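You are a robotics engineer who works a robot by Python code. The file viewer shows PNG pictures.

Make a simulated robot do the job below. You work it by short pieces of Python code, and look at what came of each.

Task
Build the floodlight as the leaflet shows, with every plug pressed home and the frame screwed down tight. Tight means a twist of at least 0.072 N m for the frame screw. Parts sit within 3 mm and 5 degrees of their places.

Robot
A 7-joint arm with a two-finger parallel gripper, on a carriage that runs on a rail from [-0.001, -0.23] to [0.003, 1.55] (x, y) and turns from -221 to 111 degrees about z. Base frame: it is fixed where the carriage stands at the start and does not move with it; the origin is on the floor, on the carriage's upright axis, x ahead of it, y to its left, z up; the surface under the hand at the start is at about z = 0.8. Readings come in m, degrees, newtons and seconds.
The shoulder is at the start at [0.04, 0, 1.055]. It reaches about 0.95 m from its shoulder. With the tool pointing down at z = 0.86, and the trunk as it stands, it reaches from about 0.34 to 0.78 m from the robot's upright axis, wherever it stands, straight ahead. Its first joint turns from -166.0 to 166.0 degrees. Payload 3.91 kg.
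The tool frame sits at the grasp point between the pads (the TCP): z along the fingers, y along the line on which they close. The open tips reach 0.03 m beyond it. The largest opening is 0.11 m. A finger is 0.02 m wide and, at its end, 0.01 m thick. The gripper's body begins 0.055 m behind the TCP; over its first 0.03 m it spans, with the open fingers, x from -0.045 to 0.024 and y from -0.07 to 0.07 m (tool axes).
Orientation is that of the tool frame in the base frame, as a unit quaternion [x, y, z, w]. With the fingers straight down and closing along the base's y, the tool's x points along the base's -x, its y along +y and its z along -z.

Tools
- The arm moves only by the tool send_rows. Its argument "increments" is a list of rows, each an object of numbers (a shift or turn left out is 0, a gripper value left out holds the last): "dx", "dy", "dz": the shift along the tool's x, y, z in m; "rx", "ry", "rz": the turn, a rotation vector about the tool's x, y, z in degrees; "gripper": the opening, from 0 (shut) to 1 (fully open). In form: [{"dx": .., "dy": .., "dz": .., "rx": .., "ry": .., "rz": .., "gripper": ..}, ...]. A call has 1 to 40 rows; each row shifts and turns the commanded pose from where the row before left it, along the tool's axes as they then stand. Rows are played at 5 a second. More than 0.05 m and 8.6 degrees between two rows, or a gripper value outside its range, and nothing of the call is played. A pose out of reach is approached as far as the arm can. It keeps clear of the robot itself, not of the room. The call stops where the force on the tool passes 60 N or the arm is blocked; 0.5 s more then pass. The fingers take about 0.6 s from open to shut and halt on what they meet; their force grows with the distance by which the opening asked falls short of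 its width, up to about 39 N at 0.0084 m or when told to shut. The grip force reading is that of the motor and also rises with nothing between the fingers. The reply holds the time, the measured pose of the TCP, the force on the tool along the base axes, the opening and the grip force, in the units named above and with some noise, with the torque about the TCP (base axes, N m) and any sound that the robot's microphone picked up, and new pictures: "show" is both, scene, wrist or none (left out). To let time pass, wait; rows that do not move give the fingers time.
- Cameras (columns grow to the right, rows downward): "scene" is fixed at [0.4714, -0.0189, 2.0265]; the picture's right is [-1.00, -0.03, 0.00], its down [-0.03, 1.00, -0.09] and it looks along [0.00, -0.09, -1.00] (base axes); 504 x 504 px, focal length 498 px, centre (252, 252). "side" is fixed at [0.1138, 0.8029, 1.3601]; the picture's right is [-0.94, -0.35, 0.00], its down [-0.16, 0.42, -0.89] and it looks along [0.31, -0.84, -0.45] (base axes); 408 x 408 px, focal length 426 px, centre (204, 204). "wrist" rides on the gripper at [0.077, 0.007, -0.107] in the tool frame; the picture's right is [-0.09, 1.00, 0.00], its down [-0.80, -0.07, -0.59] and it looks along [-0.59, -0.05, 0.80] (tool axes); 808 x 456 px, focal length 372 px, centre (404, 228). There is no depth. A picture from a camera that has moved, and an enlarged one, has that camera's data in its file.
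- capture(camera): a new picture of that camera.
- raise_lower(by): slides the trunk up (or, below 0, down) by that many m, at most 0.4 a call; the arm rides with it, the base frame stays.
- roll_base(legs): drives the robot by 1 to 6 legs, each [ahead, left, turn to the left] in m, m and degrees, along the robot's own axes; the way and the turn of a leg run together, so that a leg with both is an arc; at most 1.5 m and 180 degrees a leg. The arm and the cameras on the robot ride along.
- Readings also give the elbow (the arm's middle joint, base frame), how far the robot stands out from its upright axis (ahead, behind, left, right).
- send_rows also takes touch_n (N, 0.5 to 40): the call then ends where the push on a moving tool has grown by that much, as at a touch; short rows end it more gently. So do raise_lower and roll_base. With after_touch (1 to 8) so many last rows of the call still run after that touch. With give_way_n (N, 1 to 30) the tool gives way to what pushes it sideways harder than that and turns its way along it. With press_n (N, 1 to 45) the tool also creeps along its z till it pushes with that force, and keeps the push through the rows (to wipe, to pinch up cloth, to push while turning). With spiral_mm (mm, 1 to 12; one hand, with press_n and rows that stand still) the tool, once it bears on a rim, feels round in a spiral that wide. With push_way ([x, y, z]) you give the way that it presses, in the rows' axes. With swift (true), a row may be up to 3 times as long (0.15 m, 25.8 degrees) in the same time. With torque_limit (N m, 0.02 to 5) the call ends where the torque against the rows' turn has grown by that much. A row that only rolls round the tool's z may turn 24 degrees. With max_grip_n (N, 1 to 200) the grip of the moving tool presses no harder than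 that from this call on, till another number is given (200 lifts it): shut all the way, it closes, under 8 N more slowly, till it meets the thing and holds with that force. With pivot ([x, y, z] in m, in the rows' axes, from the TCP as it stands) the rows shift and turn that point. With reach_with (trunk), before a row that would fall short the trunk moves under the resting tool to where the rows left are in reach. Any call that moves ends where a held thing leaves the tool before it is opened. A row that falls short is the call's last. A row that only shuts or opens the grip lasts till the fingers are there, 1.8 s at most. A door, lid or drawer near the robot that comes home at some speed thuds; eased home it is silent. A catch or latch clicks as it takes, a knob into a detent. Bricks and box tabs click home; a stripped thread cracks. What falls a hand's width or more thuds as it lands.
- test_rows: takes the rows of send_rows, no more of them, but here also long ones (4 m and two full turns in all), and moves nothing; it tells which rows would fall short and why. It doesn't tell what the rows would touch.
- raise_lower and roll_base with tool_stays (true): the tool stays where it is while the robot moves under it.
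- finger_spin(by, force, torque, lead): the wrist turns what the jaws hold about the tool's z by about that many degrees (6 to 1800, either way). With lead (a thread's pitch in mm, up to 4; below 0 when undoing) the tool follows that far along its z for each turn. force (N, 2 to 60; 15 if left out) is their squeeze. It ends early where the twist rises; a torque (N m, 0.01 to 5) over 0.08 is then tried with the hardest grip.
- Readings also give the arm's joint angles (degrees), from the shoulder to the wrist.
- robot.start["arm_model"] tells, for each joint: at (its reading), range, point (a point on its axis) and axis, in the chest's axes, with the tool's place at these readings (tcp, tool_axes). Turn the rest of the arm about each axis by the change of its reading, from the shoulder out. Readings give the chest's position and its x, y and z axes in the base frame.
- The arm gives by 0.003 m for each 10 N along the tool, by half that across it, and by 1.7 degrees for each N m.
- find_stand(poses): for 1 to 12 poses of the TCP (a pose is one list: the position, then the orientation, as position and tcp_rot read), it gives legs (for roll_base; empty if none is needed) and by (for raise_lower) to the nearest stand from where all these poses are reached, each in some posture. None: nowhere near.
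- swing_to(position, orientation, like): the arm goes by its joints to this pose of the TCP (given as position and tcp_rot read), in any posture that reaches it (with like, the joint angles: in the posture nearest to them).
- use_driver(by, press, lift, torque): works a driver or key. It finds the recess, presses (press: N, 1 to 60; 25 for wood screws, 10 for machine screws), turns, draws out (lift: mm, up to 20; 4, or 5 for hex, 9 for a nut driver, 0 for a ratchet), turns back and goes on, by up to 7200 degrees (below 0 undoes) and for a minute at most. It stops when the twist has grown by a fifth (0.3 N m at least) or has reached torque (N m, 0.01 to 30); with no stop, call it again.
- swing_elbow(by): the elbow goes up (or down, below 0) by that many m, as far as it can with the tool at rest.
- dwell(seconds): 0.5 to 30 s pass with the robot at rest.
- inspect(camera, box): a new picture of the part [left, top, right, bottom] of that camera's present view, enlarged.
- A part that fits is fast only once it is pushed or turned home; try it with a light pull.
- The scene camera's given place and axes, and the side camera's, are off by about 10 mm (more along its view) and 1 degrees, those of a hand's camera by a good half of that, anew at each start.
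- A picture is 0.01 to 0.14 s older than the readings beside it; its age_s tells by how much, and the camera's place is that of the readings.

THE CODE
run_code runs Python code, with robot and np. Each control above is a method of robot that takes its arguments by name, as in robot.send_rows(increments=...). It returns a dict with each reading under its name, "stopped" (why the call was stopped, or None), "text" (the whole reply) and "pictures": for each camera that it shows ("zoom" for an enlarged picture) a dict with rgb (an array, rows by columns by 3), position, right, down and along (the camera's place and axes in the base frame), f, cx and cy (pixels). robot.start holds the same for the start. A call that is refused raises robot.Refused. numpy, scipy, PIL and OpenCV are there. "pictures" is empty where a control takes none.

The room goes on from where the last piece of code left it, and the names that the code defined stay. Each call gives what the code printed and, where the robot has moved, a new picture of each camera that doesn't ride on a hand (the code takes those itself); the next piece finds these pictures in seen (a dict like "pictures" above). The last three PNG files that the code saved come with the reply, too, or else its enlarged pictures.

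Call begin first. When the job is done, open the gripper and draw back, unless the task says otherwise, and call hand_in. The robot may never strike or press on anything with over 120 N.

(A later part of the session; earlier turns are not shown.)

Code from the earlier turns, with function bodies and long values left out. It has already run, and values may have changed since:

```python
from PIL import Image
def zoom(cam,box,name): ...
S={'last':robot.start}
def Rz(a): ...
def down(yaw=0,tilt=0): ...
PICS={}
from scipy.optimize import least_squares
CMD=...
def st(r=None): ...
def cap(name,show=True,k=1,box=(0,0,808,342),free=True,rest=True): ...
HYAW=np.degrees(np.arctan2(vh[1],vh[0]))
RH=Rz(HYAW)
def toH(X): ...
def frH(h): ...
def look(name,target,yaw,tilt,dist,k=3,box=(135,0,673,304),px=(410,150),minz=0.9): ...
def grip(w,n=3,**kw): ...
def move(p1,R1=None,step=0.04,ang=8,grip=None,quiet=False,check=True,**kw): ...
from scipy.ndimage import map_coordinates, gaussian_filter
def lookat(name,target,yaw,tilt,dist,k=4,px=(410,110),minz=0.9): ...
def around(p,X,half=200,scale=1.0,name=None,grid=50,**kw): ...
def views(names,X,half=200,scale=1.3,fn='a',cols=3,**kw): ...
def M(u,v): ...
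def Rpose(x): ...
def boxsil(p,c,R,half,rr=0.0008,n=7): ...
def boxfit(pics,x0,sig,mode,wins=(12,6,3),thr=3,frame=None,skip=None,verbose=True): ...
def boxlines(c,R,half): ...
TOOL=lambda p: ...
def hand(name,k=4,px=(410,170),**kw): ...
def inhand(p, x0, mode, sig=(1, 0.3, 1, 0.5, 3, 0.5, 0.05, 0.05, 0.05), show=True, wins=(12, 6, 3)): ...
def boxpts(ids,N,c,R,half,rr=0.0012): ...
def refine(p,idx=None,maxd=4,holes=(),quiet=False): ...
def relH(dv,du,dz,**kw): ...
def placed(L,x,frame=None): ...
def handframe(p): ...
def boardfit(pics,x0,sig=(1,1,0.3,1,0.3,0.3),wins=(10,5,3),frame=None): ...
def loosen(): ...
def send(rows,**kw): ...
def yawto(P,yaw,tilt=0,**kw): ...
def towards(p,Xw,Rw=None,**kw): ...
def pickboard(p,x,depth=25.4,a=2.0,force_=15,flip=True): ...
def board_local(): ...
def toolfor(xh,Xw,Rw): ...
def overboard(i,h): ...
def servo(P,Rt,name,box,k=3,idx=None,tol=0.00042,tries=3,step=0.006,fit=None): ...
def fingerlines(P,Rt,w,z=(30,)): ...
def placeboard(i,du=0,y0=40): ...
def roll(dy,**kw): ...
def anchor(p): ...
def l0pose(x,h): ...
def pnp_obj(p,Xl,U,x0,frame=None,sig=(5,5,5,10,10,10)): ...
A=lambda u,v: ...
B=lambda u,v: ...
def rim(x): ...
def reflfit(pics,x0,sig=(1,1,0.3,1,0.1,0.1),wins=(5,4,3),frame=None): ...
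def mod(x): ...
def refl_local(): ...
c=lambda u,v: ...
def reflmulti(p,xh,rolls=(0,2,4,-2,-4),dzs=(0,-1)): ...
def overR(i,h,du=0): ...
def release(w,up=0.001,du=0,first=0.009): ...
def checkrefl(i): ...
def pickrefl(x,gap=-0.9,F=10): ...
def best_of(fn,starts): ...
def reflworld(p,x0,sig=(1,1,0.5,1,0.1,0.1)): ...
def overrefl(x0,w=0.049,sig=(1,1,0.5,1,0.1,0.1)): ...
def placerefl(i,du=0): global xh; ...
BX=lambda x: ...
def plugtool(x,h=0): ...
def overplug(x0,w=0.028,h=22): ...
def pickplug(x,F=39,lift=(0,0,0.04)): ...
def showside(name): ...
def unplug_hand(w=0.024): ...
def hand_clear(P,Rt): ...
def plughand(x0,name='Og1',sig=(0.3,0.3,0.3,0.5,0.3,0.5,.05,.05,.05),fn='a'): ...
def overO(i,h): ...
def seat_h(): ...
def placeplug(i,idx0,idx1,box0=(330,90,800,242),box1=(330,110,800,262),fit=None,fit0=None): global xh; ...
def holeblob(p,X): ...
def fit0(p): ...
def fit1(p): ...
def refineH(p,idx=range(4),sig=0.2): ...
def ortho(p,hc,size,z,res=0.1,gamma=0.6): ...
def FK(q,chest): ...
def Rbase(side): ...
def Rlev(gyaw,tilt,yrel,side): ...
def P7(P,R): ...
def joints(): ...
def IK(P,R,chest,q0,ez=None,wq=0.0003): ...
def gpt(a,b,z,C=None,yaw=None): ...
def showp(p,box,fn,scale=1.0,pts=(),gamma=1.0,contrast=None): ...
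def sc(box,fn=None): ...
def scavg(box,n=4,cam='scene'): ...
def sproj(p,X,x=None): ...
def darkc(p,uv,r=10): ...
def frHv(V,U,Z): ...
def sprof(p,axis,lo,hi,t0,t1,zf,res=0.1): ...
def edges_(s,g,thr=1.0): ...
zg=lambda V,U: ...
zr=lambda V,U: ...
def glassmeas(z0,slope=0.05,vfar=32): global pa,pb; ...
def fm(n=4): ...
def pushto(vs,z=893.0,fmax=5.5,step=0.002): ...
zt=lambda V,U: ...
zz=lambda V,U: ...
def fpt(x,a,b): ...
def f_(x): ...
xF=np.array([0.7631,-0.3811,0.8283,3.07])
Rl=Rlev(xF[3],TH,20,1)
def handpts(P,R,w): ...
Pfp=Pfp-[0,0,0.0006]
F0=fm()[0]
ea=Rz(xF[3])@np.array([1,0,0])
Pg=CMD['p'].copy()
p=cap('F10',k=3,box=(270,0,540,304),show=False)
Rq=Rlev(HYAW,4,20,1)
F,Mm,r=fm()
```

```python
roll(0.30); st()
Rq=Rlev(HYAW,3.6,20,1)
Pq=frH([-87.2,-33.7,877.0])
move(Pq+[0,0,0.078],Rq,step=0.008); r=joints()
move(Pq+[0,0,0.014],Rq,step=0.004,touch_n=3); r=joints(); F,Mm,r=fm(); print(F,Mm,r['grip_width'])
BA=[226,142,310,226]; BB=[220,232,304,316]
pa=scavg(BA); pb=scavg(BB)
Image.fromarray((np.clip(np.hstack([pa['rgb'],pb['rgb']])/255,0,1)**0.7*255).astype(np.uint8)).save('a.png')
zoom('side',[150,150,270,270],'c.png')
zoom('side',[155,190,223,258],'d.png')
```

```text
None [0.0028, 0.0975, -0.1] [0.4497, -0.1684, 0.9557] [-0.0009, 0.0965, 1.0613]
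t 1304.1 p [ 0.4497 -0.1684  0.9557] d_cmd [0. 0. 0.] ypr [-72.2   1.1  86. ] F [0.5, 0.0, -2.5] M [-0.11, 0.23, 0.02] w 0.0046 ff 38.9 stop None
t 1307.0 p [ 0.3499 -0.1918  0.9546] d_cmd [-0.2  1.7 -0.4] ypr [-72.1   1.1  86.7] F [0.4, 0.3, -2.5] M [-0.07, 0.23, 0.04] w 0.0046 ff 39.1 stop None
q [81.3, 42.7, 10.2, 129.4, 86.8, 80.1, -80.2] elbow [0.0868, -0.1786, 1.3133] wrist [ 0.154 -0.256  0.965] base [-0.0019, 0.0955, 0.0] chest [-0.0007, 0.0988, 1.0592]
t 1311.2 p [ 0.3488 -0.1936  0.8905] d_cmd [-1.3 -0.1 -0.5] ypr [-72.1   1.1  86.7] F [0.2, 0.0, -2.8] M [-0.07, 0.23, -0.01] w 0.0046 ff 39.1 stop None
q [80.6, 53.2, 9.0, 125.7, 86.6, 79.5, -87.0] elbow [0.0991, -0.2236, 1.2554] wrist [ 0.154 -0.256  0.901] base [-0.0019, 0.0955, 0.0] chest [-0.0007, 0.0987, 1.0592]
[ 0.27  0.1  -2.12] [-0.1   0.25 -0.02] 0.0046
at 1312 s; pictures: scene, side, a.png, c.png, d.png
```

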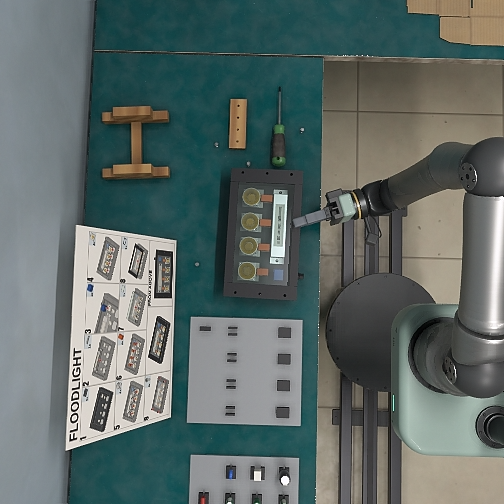

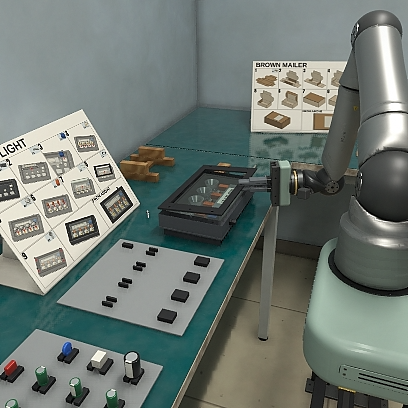

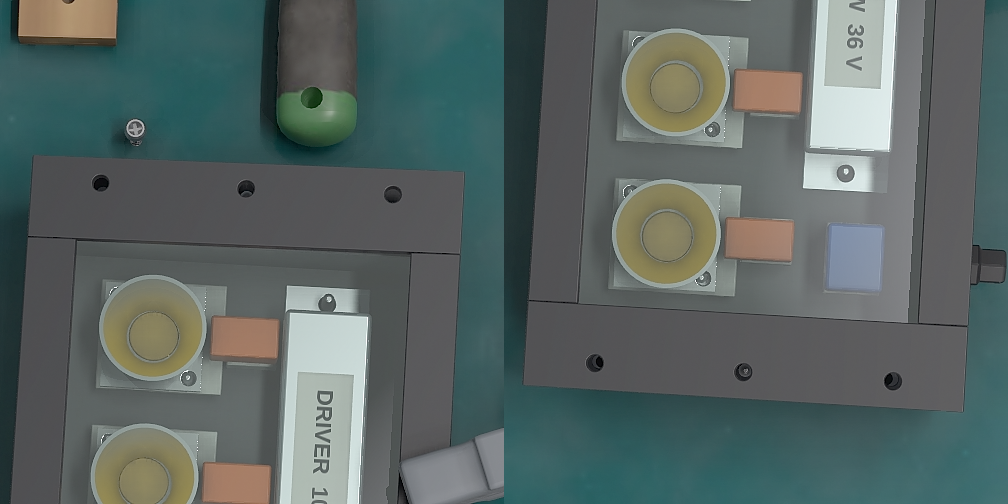

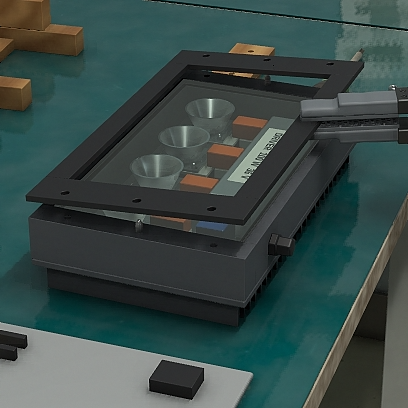

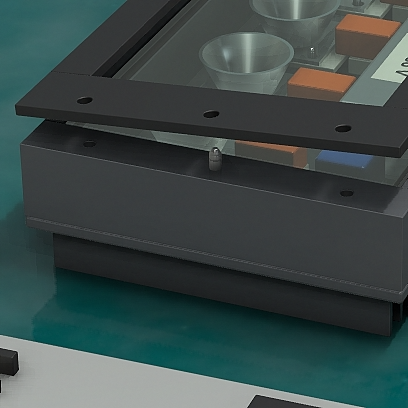

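```python
def ringfit(p,uv,r0=8.5):
    g=gaussian_filter(p['rgb'].mean(2),0.6)
    bgv=np.median(map_coordinates(g,[uv[1]+14*np.sin(np.arange(24)*np.pi/12),uv[0]+14*np.cos(np.arange(24)*np.pi/12)],order=1))
    P_=[]
    for a_ in np.arange(0,2*np.pi,np.pi/16):
        rr=np.arange(13,4,-0.1)
        val=map_coordinates(g,[uv[1]+rr*np.sin(a_),uv[0]+rr*np.cos(a_)],order=1)
        lo=val.min()
        if bgv-lo<8: continue
        i=np.argmax(val<(bgv+lo)/2)
        P_.append([uv[0]+rr[i]*np.cos(a_),uv[1]+rr[i]*np.sin(a_)])
    P_=np.array(P_)
    s=least_squares(lambda y: np.hypot(P_[:,0]-y[0],P_[:,1]-y[1])-y[2],[uv[0],uv[1],r0],loss='soft_l1',f_scale=0.3)
    return s.x
def framemeas(ztop_edge,tilt,show=True):
    global pa,pb
    pa=scavg(BA); pb=scavg(BB); out=[]
    for p_,u_ in ((pa,-138.4),(pb,138.4)):
        for v_ in (-50.15,6,62.15):
            z_=ztop_edge-(v_+77)*np.tan(np.radians(tilt))
            c_=sproj(p_,frH([v_,u_,z_]))[0]
            c_=ringfit(p_,c_); c_=ringfit(p_,c_[:2])
            s2=least_squares(lambda y: sproj(p_,frH([y[0],y[1],z_]))[0]-c_[:2],[v_,u_])
            out.append(s2.x-[v_,u_]); print(v_,u_,(s2.x-[v_,u_]).round(2),'dia',round(2*c_[2]/2.58,2))
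    out=np.array(out)
    print('mean',out.mean(0).round(2),'yaw',round(np.degrees((out[:3,0].mean()-out[3:,0].mean())/276.8),2))
    if show: Image.fromarray((np.clip(np.hstack([pa['rgb'],pb['rgb']])/255,0,1)**0.7*255).astype(np.uint8)).save('a.png')
    return out
o=framemeas(892.6,4.3,False)
```

```text
-50.15 -138.4 [1.02 1.08] dia 6.7
6 -138.4 [0.79 1.19] dia 6.59
62.15 -138.4 [0.5  1.24] dia 6.29
-50.15 138.4 [1.35 1.01] dia 6.87
6 138.4 [1.06 0.93] dia 6.83
62.15 138.4 [0.83 0.89] dia 6.63
mean [0.93 1.06] yaw -0.06
at 1312 s; pictures: 2273_zoom.png, 2274_zoom.png, 2275_zoom.png
```

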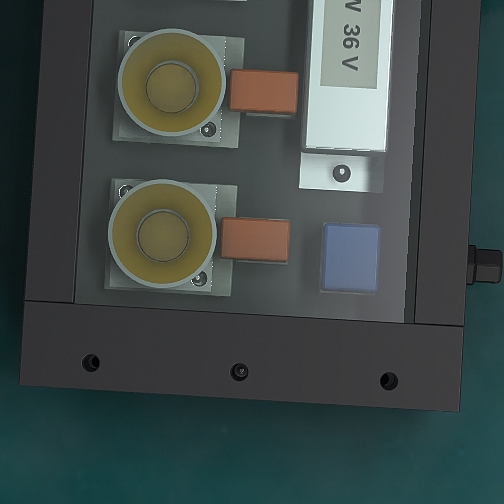

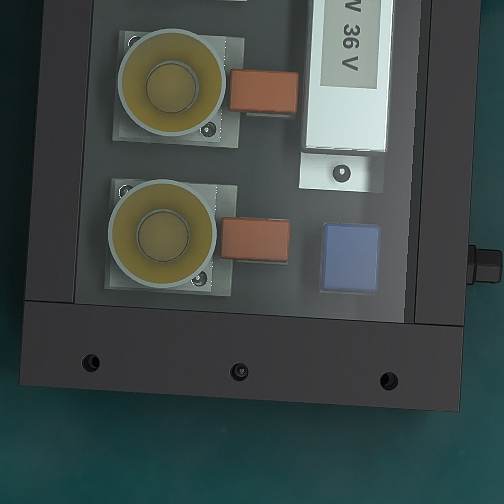

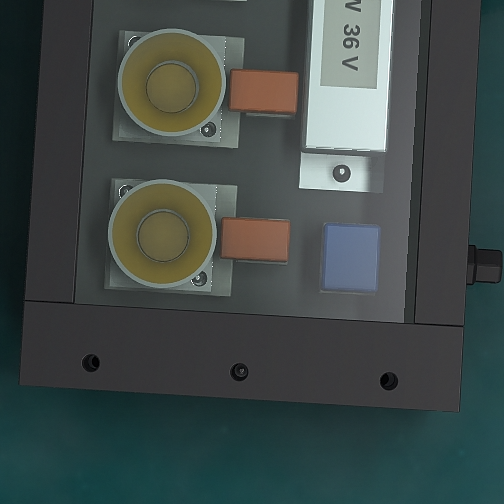

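```python
Pq=frH([-87.9,-34.7,877.0])
move(Pq+[0,0,0.005],Rq,step=0.0015); F,Mm,r=fm(); print(F,Mm)
o=framemeas(883.6,4.3)
zoom('side',[155,190,223,258],'d.png')
p=cap('F11',k=3,box=(270,0,540,304),show=False)
showp(p,(900,0,1550,912),'f11.png',1.0,gamma=0.6)
```

```text
t 1314.0 p [ 0.349  -0.1949  0.8806] d_cmd [-0.3 -0.5 -1.4] ypr [-72.1   1.1  86.7] F [-0.3, 0.1, -3.7] M [-0.07, 0.23, 0.0] w 0.0046 ff 39.1 stop None
[-0.36  0.03 -2.15] [-0.09  0.26  0.  ]
-50.15 -138.4 [0.57 0.18] dia 6.43
6 -138.4 [0.37 0.37] dia 6.51
62.15 -138.4 [0.11 0.34] dia 6.43
-50.15 138.4 [0.87 0.07] dia 6.75
6 138.4 [0.59 0.06] dia 6.71
62.15 138.4 [ 0.41 -0.08] dia 6.68
mean [0.49 0.16] yaw -0.06
at 1315 s; pictures: scene, side, a.png, d.png, f11.png
```

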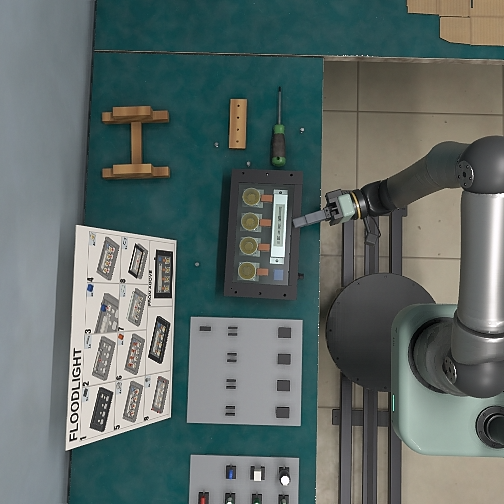

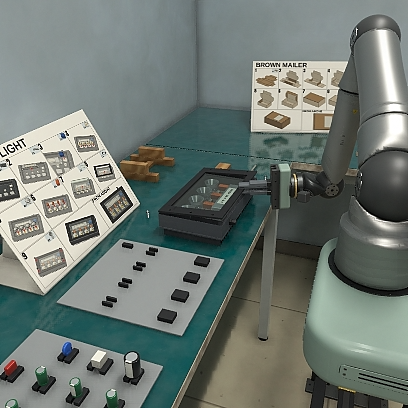

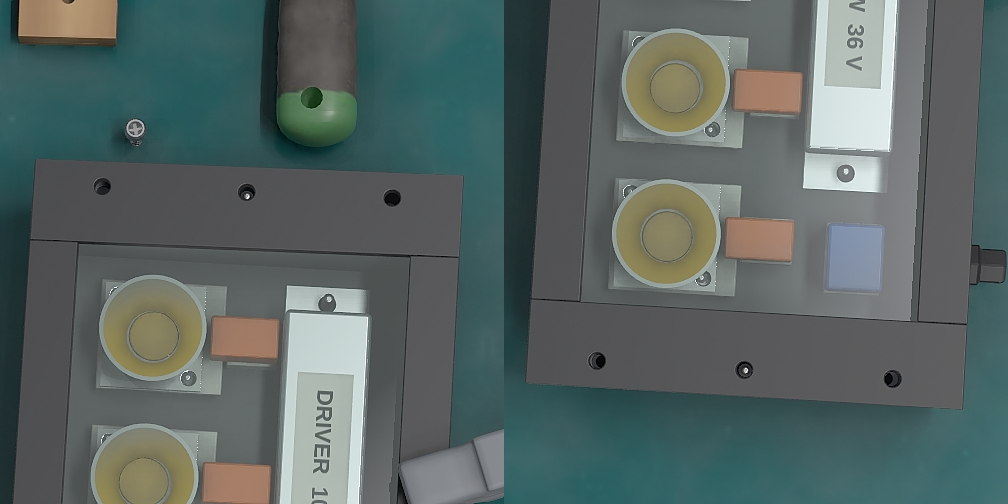

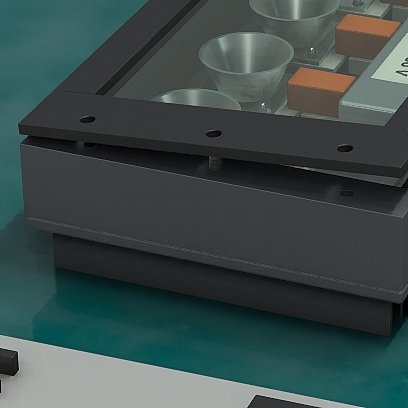

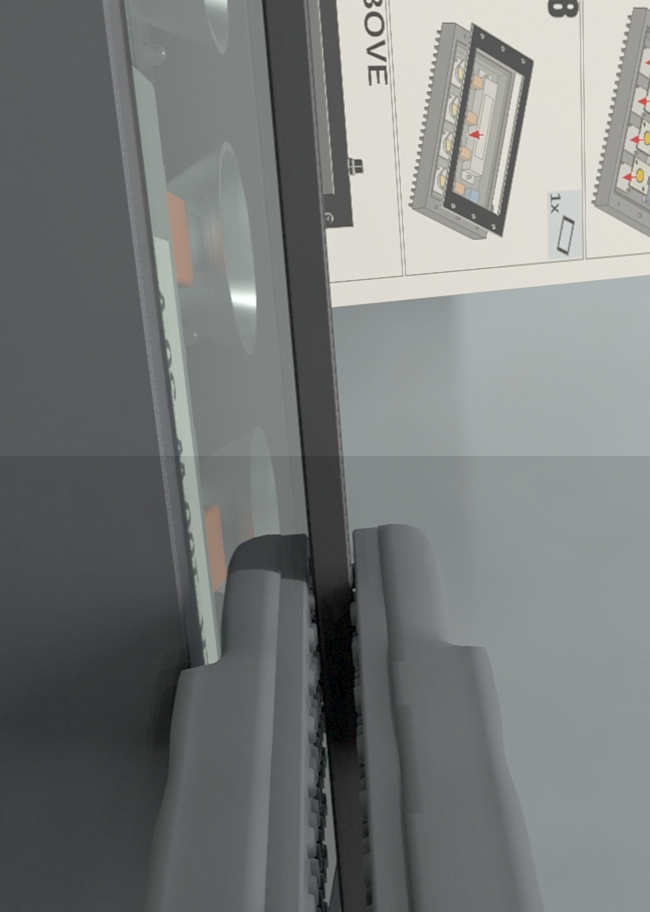

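```python
Pq=frH([-88.0,-34.8,877.0])
for dz in (4,3,2,1.3,0.6,0,-0.5):
    move(Pq+[0,0,dz/1000],Rq,step=0.001,quiet=True)
    F,Mm,r=fm()
    print(dz,F,Mm,r['position'],[l for l in r['text'].split('\n') if 'heard' in l])
    if F[2]>0.5: break
o=framemeas(878.5,4.3)
zoom('side',[155,190,223,258],'d.png')
p=cap('F12',k=3,box=(270,0,540,304),show=False)
showp(p,(900,0,1550,912),'f12.png',1.0,gamma=0.6)
```

```text
4 [-0.04  0.07 -2.4 ] [-0.04  0.28 -0.03] [0.3492, -0.1937, 0.8804] []
3 [ 0.15  0.01 -2.41] [-0.09  0.25 -0.01] [0.3482, -0.1946, 0.8802] []
2 [ 0.15 -0.07 -2.42] [-0.03  0.22  0.  ] [0.349, -0.1941, 0.8785] []
1.3 [-0.16 -0.11 -2.48] [-0.09  0.23  0.02] [0.349, -0.1933, 0.8786] []
0.6 [-0.16 -0.1  -1.99] [-0.12  0.22  0.  ] [0.3497, -0.193, 0.8765] []
0 [ 0.01  0.13 -1.18] [-0.21  0.01 -0.02] [0.3489, -0.1929, 0.8761] []
-0.5 [-0.45  0.   -1.39] [-0.18  0.06 -0.04] [0.3489, -0.1929, 0.8761] []
-50.15 -138.4 [0.77 0.66] dia 6.51
6 -138.4 [0.53 0.61] dia 6.52
62.15 -138.4 [0.39 0.51] dia 6.4
-50.15 138.4 [1.   0.76] dia 6.67
6 138.4 [0.8  0.65] dia 6.63
62.15 138.4 [0.71 0.63] dia 6.67
mean [0.7  0.64] yaw -0.06
at 1326 s; pictures: scene, side, a.png, d.png, f12.png
```

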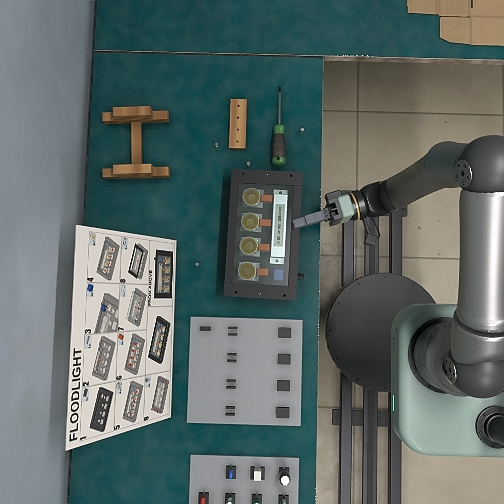

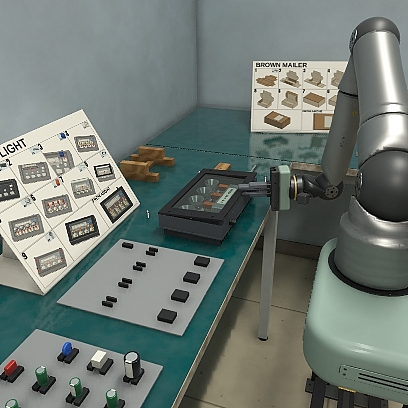

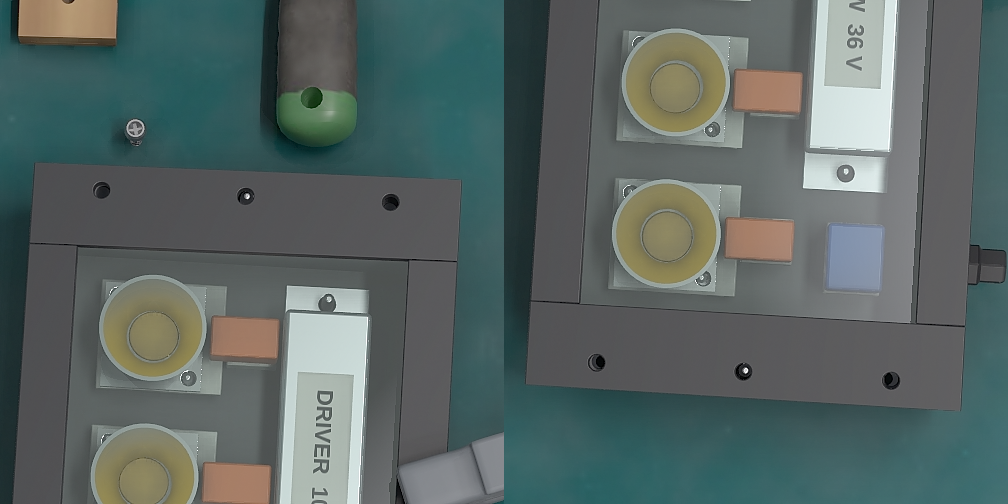

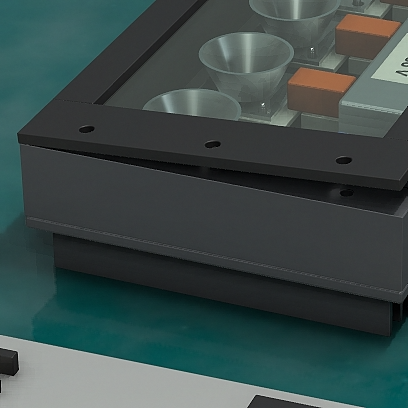

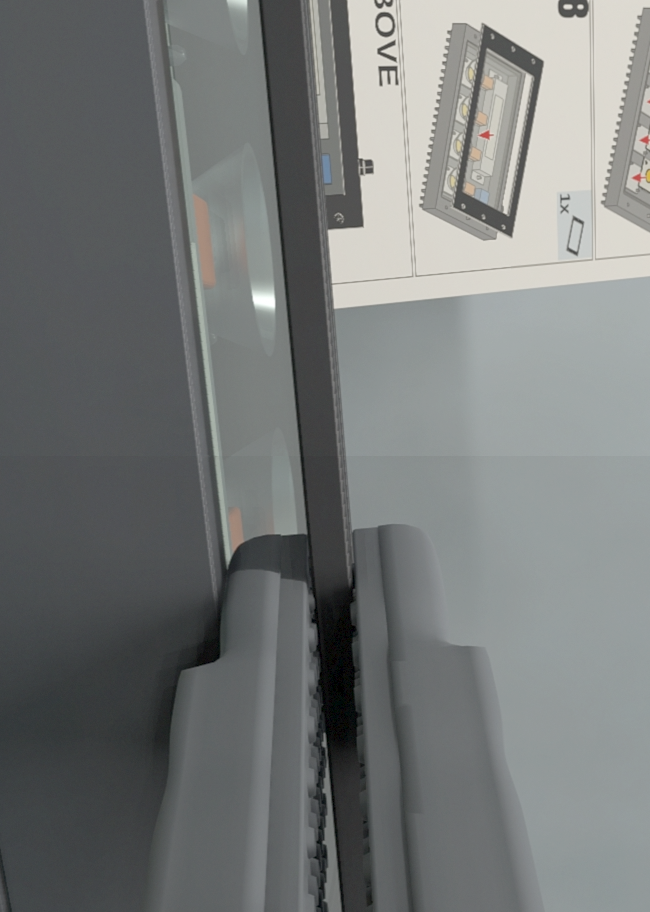

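```python
Pq2=Pq+[0,0,-0.0005+0.0016]
move(Pq2,Rq,grip=0.008/0.11,quiet=True); F,Mm,r=fm(); print(F,Mm,r['grip_width'])
o=framemeas(878.0,4.1,False)
ev=RH@np.array([1,0,0])
for d_ in (1,2,3,4):
    move(Pq2-ev*d_/1000,Rq,quiet=True); F,Mm,r=fm(3); print(d_,F,Mm)
o=framemeas(878.0,4.1)
zoom('side',[155,190,223,258],'d.png')
p=cap('F13',k=3,box=(270,0,540,304),show=False)
showp(p,(900,0,1550,912),'f13.png',1.0,gamma=0.6)
```

```text
[1.37 0.26 1.18] [ 0.   -0.08 -0.02] 0.0088
-50.15 -138.4 [ 0.37 -0.05] dia 6.45
6 -138.4 [ 0.29 -0.04] dia 6.51
62.15 -138.4 [ 0.12 -0.09] dia 6.44
-50.15 138.4 [0.76 0.15] dia 6.71
6 138.4 [0.5  0.08] dia 6.66
62.15 138.4 [ 0.41 -0.01] dia 6.66
mean [0.41 0.  ] yaw -0.06
1 [ 2.29 -0.18  0.42] [ 0.01 -0.06  0.03]
2 [1.51 0.03 0.03] [0.   0.   0.01]
3 [1.65 0.   0.34] [ 0.02 -0.04  0.02]
4 [ 2.14 -0.18 -0.01] [ 0.02 -0.07  0.03]
-50.15 -138.4 [-0.28 -0.45] dia 6.49
6 -138.4 [-0.39 -0.37] dia 6.51
62.15 -138.4 [-0.57 -0.4 ] dia 6.41
-50.15 138.4 [-0.14 -0.21] dia 6.73
6 138.4 [-0.32 -0.25] dia 6.68
62.15 138.4 [-0.55 -0.35] dia 6.56
mean [-0.37 -0.34] yaw -0.02
at 1333 s; pictures: scene, side, a.png, d.png, f13.png
```

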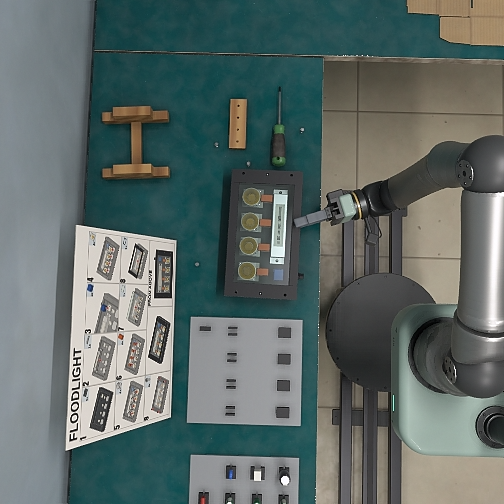

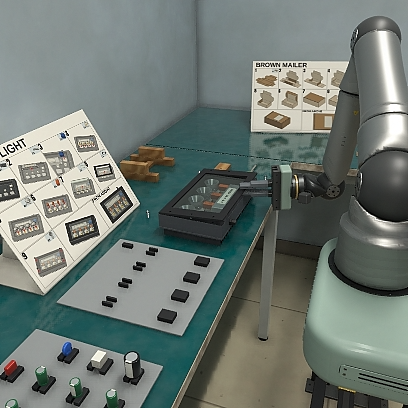

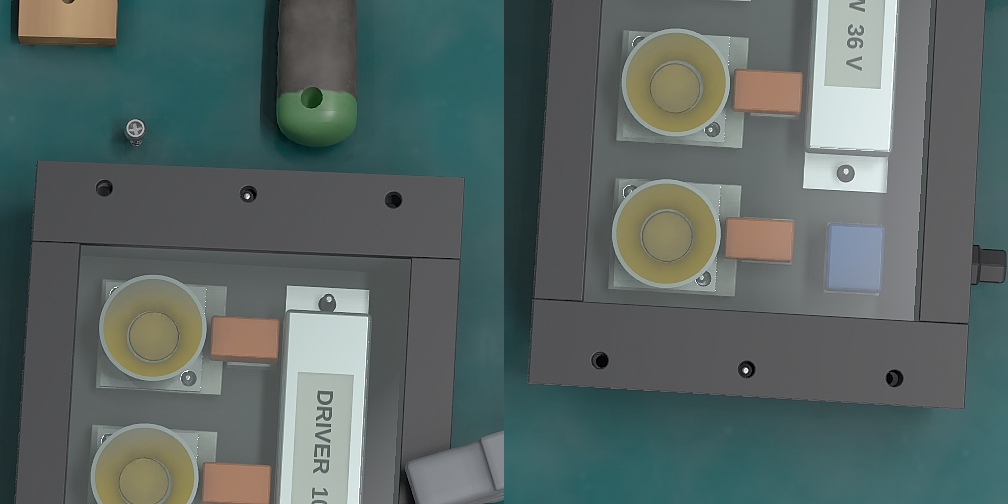

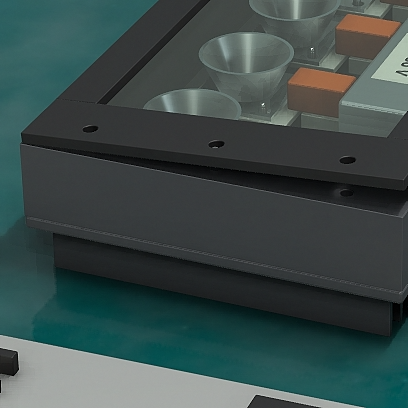

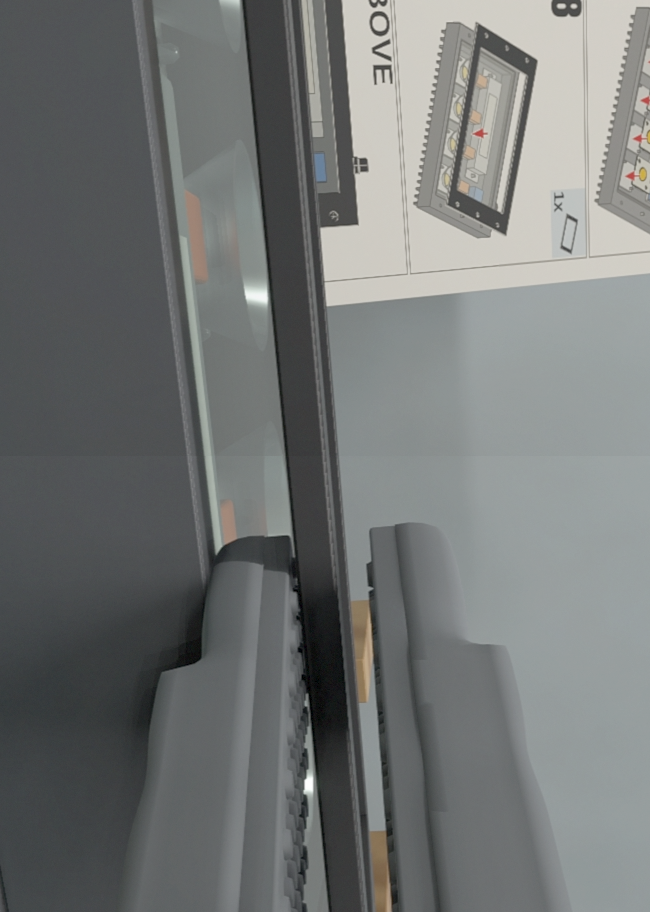

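```python
def corner(w,P=None,R=None):
    P=CMD['p'] if P is None else P; R=CMD['R'] if R is None else R
    return toH(P+R@np.array([-0.0103,-w/2,0.030]))
def poseC(c,w,R): return frH(c)-R@np.array([-0.0103,-w/2,0.030])
c0=corner(0.0088); print(c0)
c1=np.array([-71.0,c0[1],c0[2]+0.3])
for v_ in np.linspace(c0[0],c1[0],4)[1:]:
    move(poseC([v_,c1[1],c1[2]],0.0088,Rq),Rq,step=0.001,quiet=True); F,Mm,r=fm(3); print(round(v_,1),F,Mm)
o=framemeas(878.0,4.1)
p=cap('F14',k=3,box=(270,0,540,304),show=False)
showp(p,(900,200,1550,800),'f14.png',1.3,gamma=0.6)
zoom('scene',[270,190,354,274],'b.png')
```

```text
[-60.4082 -34.4599 871.5894]
-63.9 [ 1.91 -0.35 -0.02] [ 0.01  0.   -0.06]
-67.5 [ 2.91 -0.26  0.97] [ 0.01 -0.09  0.01]
-71.0 [2.68 0.02 1.06] [ 0.01 -0.06 -0.02]
-50.15 -138.4 [-0.31 -0.39] dia 6.49
6 -138.4 [-0.44 -0.34] dia 6.52
62.15 -138.4 [-0.59 -0.43] dia 6.43
-50.15 138.4 [-0.14 -0.28] dia 6.74
6 138.4 [-0.35 -0.3 ] dia 6.7
62.15 138.4 [-0.58 -0.42] dia 6.53
mean [-0.4  -0.36] yaw -0.02
at 1339 s; pictures: scene, side, a.png, f14.png, b.png
```

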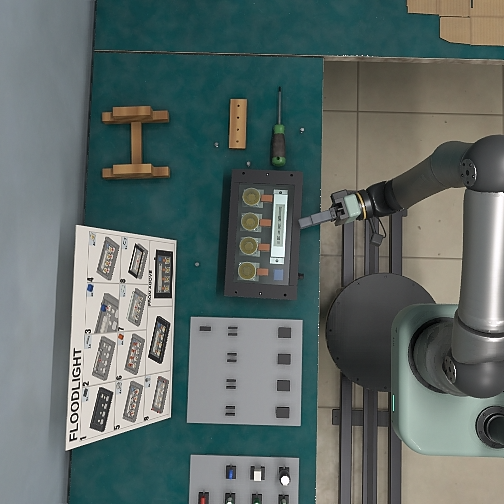

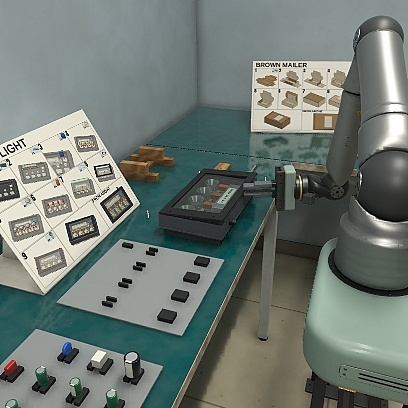

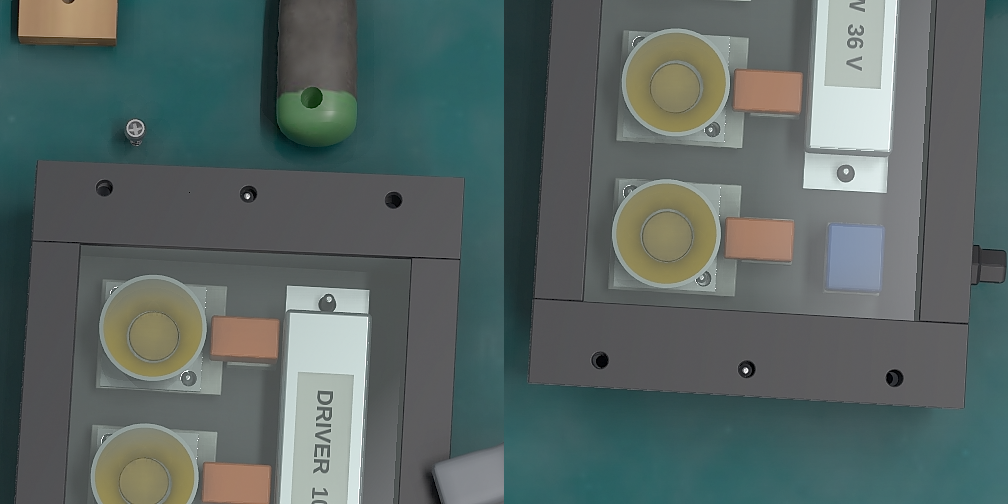

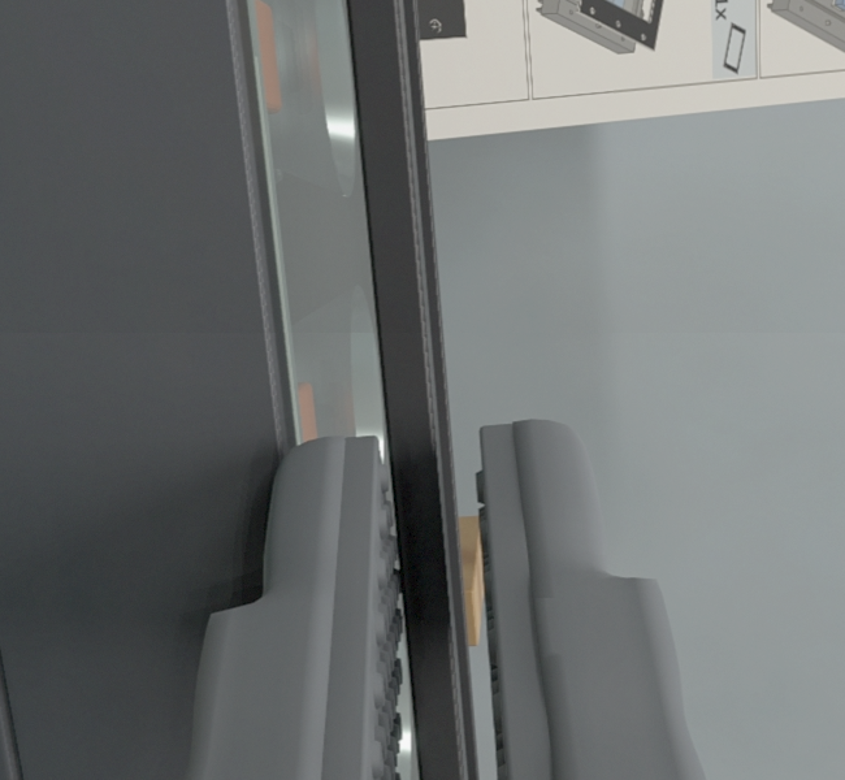

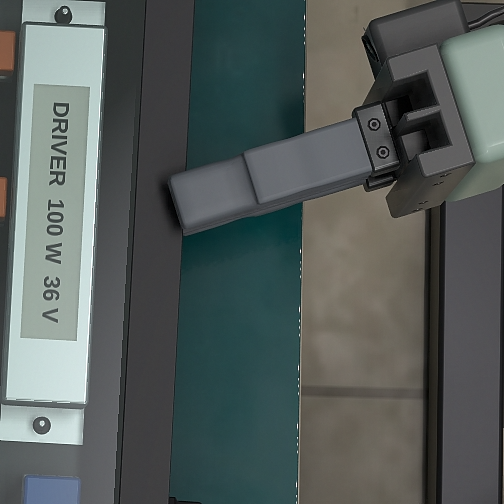

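```python
c2=c1+[0,0,0.4]
w_=0.0088
for w in (0.0122,0.0158):
    move(poseC(c2,w,Rq),Rq,grip=w/0.11,quiet=True); F,Mm,r=fm(3); print(w,F,r['grip_width'])
w_=r['grip_width']
for th in (8,12,16,20,25):
    Rr=Rlev(HYAW,th,20,1)
    cc=c2+[-(th-3.6)/21.4*1.5,0,-(th-3.6)/21.4*0.7]
    move(poseC(cc,w_,Rr),Rr,step=0.002,ang=1.5,quiet=True); F,Mm,r=fm(3); print(th,F,Mm,cc.round(1))
o=framemeas(878.5,4.3)
p=cap('F15',k=3,box=(270,0,540,304),show=False)
showp(p,(900,200,1550,800),'f15.png',1.3,gamma=0.6)
zoom('side',[205,155,273,223],'d.png')
```

```text
0.0122 [ 3.37 -0.62  1.57] 0.0126
0.0158 [-0.06  0.07  1.3 ] 0.0157
8 [ 0.89  0.3  -0.26] [-0.01 -0.01 -0.03] [-71.3 -34.5 872.1]
12 [ 0.87 -0.09  0.06] [ 0.   -0.04  0.01] [-71.6 -34.5 872. ]
16 [-0.26 -0.1  -0.07] [ 0.   -0.02  0.03] [-71.9 -34.5 871.9]
20 [-0.53  0.11 -1.4 ] [-0.06  0.03  0.02] [-72.1 -34.5 871.8]
25 [-0.37 -0.27 -1.31] [0.   0.05 0.03] [-72.5 -34.5 871.6]
-50.15 -138.4 [ 1.09 -0.18] dia 6.54
6 -138.4 [ 0.87 -0.26] dia 6.55
62.15 -138.4 [ 0.7  -0.41] dia 6.43
-50.15 138.4 [ 1.01 -0.26] dia 6.57
6 138.4 [ 0.88 -0.33] dia 6.7
62.15 138.4 [ 0.79 -0.39] dia 6.69
mean [ 0.89 -0.3 ] yaw -0.0
at 1350 s; pictures: scene, side, a.png, f15.png, d.png
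```

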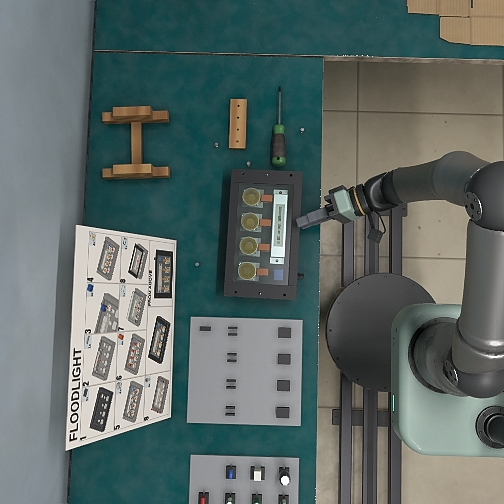

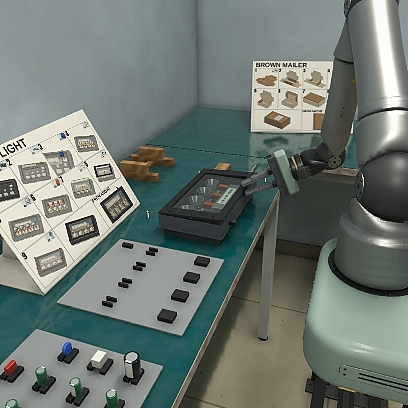

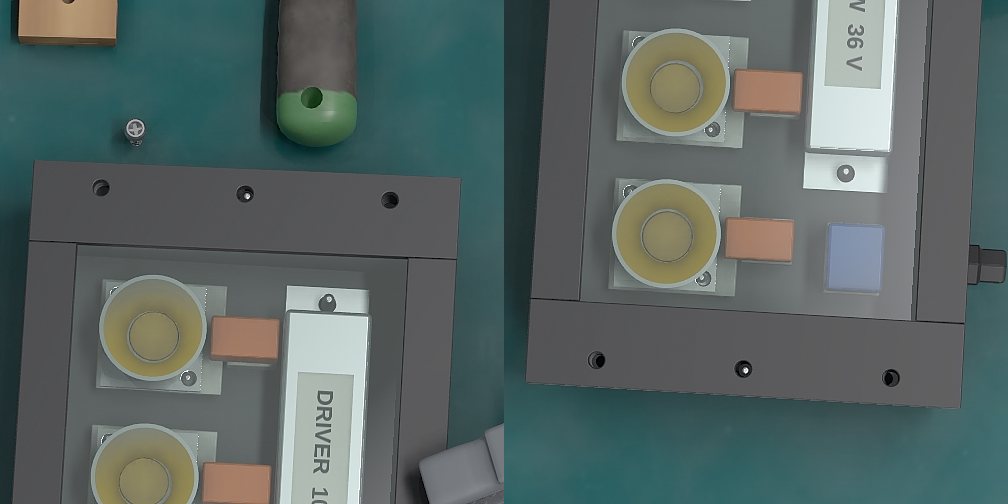

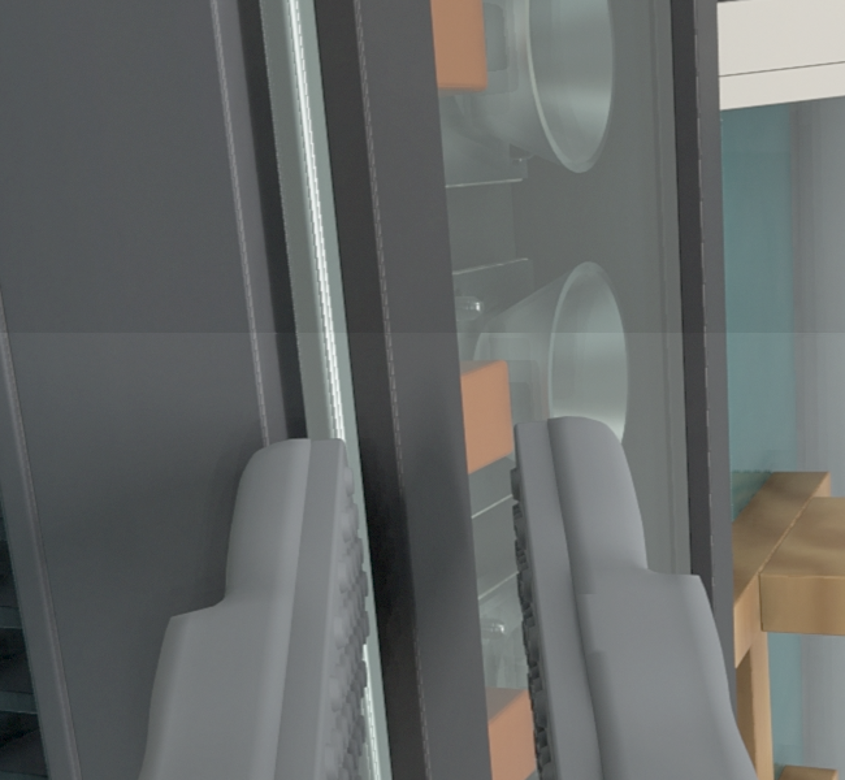

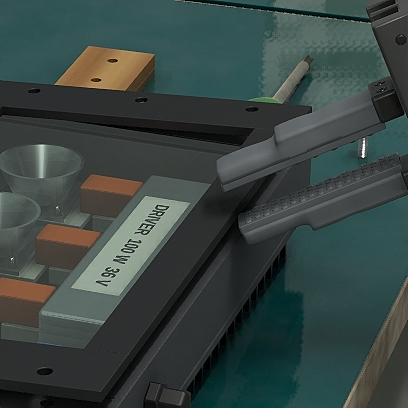

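```python
cc=np.array([-72.9,c2[1],871.6])
for i in range(13):
    cc=cc+[-0.466,0,-1.0]
    move(poseC(cc,w_,Rr),Rr,step=0.002,quiet=True); F,Mm,r=fm(3); print(cc.round(1),F,[l for l in r['text'].split('\n') if 'heard' in l])
    if F[2]>0.6 or F[0]<-1.5:
        cc=cc+[-0.7,0,0]; move(poseC(cc,w_,Rr),Rr,quiet=True)
o=framemeas(866.5,0)
zoom('side',[155,190,223,258],'d.png')
zoom('side',[205,155,273,223],'c.png')
```

```text
[-73.4 -34.5 870.6] [-0.41  0.18 -1.07] []
[-73.8 -34.5 869.6] [-0.77 -0.04 -1.25] []
[-74.3 -34.5 868.6] [-0.62 -0.22 -1.53] []
[-74.8 -34.5 867.6] [-0.48  0.38 -1.42] []
[-75.2 -34.5 866.6] [-0.77 -0.06  0.37] []
[-75.7 -34.5 865.6] [ 0.17  0.43 -0.24] []
[-76.2 -34.5 864.6] [-0.4  -0.25  0.19] []
[-76.6 -34.5 863.6] [-0.12 -0.05  0.17] []
[-77.1 -34.5 862.6] [-0.27 -0.04 -0.45] []
[-77.6 -34.5 861.6] [-0.07  0.03  0.27] []
[-78.  -34.5 860.6] [ 0.12 -0.17  0.14] []
[-78.5 -34.5 859.6] [ 0.5  -0.12  0.05] []
[-79.  -34.5 858.6] [ 0.3  -0.11 -0.26] []
-50.15 -138.4 [ 0.56 -0.53] dia 6.55
6 -138.4 [ 0.57 -0.4 ] dia 6.66
62.15 -138.4 [ 0.61 -0.31] dia 6.5
-50.15 138.4 [ 0.2  -0.07] dia 5.99
6 138.4 [ 0.66 -0.32] dia 6.89
62.15 138.4 [ 0.66 -0.31] dia 6.69
mean [ 0.54 -0.32] yaw 0.02
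at 1365 s; pictures: scene, side, a.png, d.png, c.png
```

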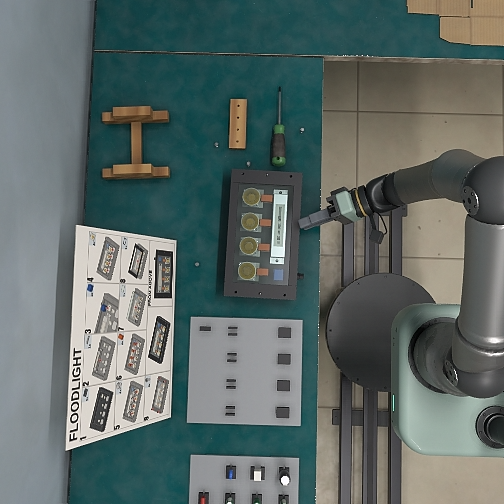

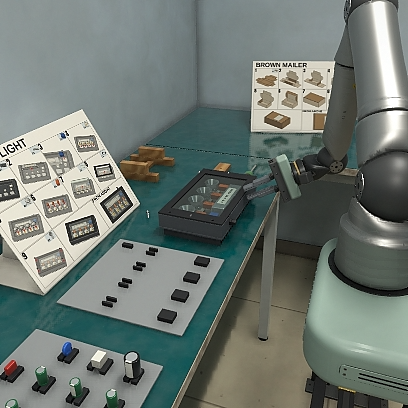

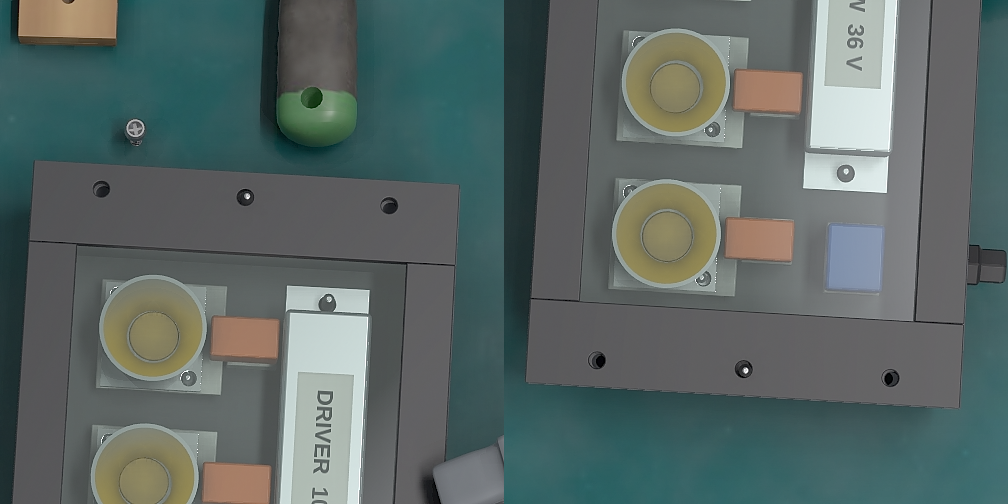

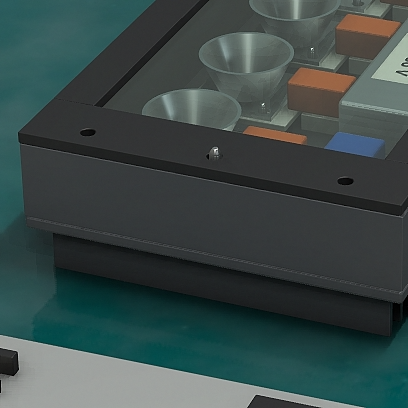

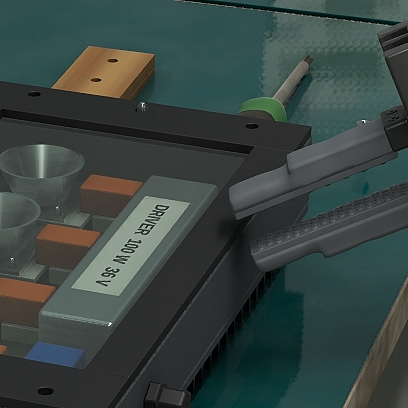

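```python
Pb=CMD['p']-0.03*Rr[:,2]
move(Pb,Rr,step=0.005,touch_n=3)
move(Pb+[0,0,0.12],Rr,step=0.02)
move(np.array([0.40,-0.22,1.06]),Rr,step=0.02)
move(np.array([0.42,-0.15,1.04]),down(0),step=0.03,ang=6); S['yaw']=0; r=joints()
grip(0.11,n=3)
move(np.array([0.45,0.0,1.08]),down(0),step=0.03)
roll(-0.30); r=joints()
look('D1',[0.40,-0.44,0.815],90,0,0.22,k=2,box=(0,0,808,456),px=(410,130))
showp(PICS['D1'],(0,0,1616,912),'d1.png',0.8,gamma=0.8)
```

```text
t 1367.4 p [ 0.3061 -0.2033  0.8907] d_cmd [-0.8  0.2 -0.3] ypr [-73.7   8.3  66.5] F [-0.4, 0.0, -0.4] M [0.0, -0.01, 0.03] w 0.0156 ff 0.0 stop None
t 1369.1 p [ 0.3071 -0.204   1.0111] d_cmd [ 0.2 -0.5  0.1] ypr [-73.8   8.2  66.3] F [0.2, -0.7, 0.1] M [0.0, -0.01, 0.02] w 0.0156 ff 0.1 stop None
t 1370.9 p [ 0.3986 -0.2205  1.0598] d_cmd [-1.3 -0.5 -0.2] ypr [-73.8   8.2  66.4] F [0.2, 0.2, -0.6] M [-0.05, 0.01, 0.01] w 0.0156 ff 0.1 stop None
t 1374.7 p [ 0.4197 -0.1504  1.0394] d_cmd [-0.3 -0.4 -0.6] ypr [ 0.1 -0.2  0.3] F [-0.2, 0.2, -0.1] M [0.02, 0.0, 0.0] w 0.0156 ff 0.0 stop None
q [36.1, 15.3, 3.1, 109.2, -0.4, 55.7, -32.9] elbow [0.1517, 0.0166, 1.4178] wrist [ 0.419 -0.152  1.243] base [-0.0019, 0.0955, 0.0] chest [-0.0008, 0.0988, 1.0592]
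t 1378.3 p [ 0.4488 -0.0016  1.081 ] d_cmd [-1.1 -1.5  0.9] ypr [-0.1 -0.2 -0.2] F [-0.4, -0.4, -0.3] M [-0.03, -0.01, 0.01] w 0.1097 ff 0.0 stop None
None [-0.0012, -0.1979, 0.1] [0.4497, -0.2997, 1.0804] [-0.0003, -0.1994, 1.0596]
q [22.3, 7.9, 9.4, 112.0, -1.4, 60.0, -12.2] elbow [0.123, -0.2277, 1.4343] wrist [ 0.448 -0.3    1.287] base [0.0005, -0.1956, -0.1] chest [-0.0007, -0.2004, 1.0613]
D1 [ 0.4   -0.441  0.919] [46.6, 24.9, 15.2, 119.8, -10.6, 36.6, -114.2]
at 1385 s; pictures: scene, side, d1.png
```

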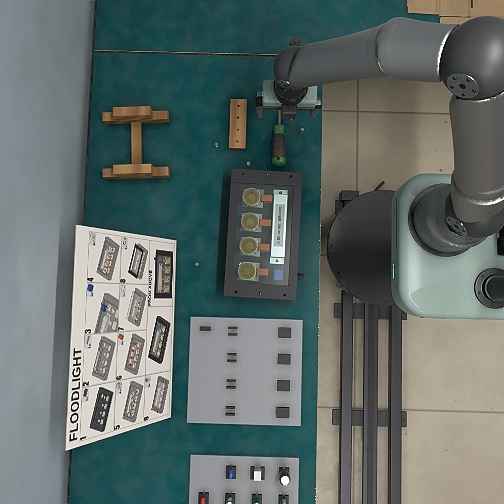

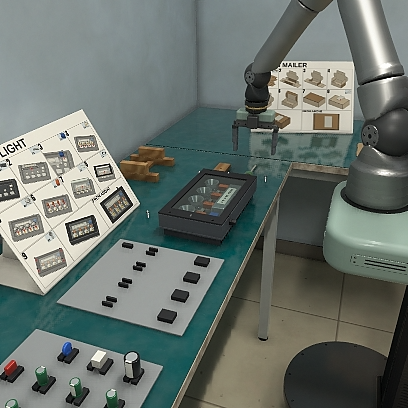

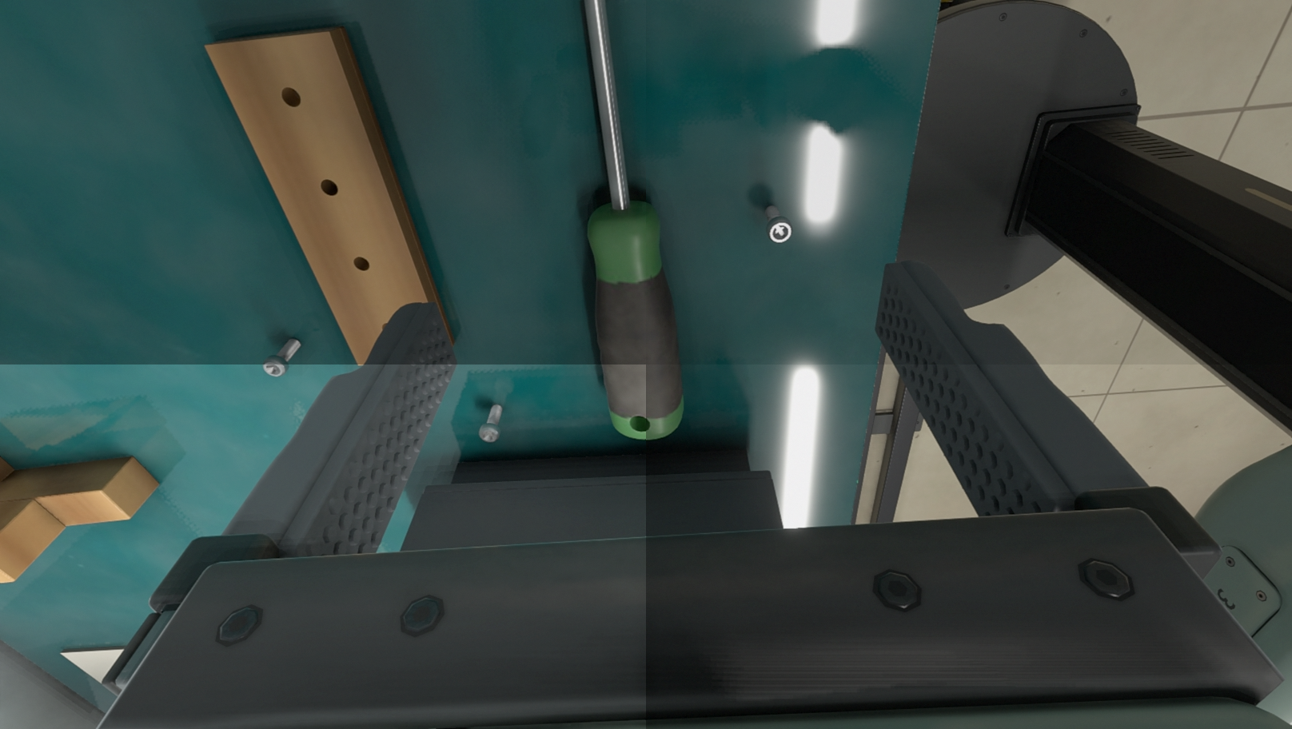

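```python
zoom('scene',[125,355,185,425],'l9.png')
im=Image.open('l9.png').rotate(-90,expand=True); im.save('l9.png')
zoom('side',[20,215,95,290],'l9b.png')
p=cap('D2',k=6,box=(404,76,539,152),show=False)
showp(p,(2700,700,3150,1000),'d2.png',2.0,gamma=0.8)
```

```text
at 1385 s; pictures: scene, side, l9.png, l9b.png, d2.png
```

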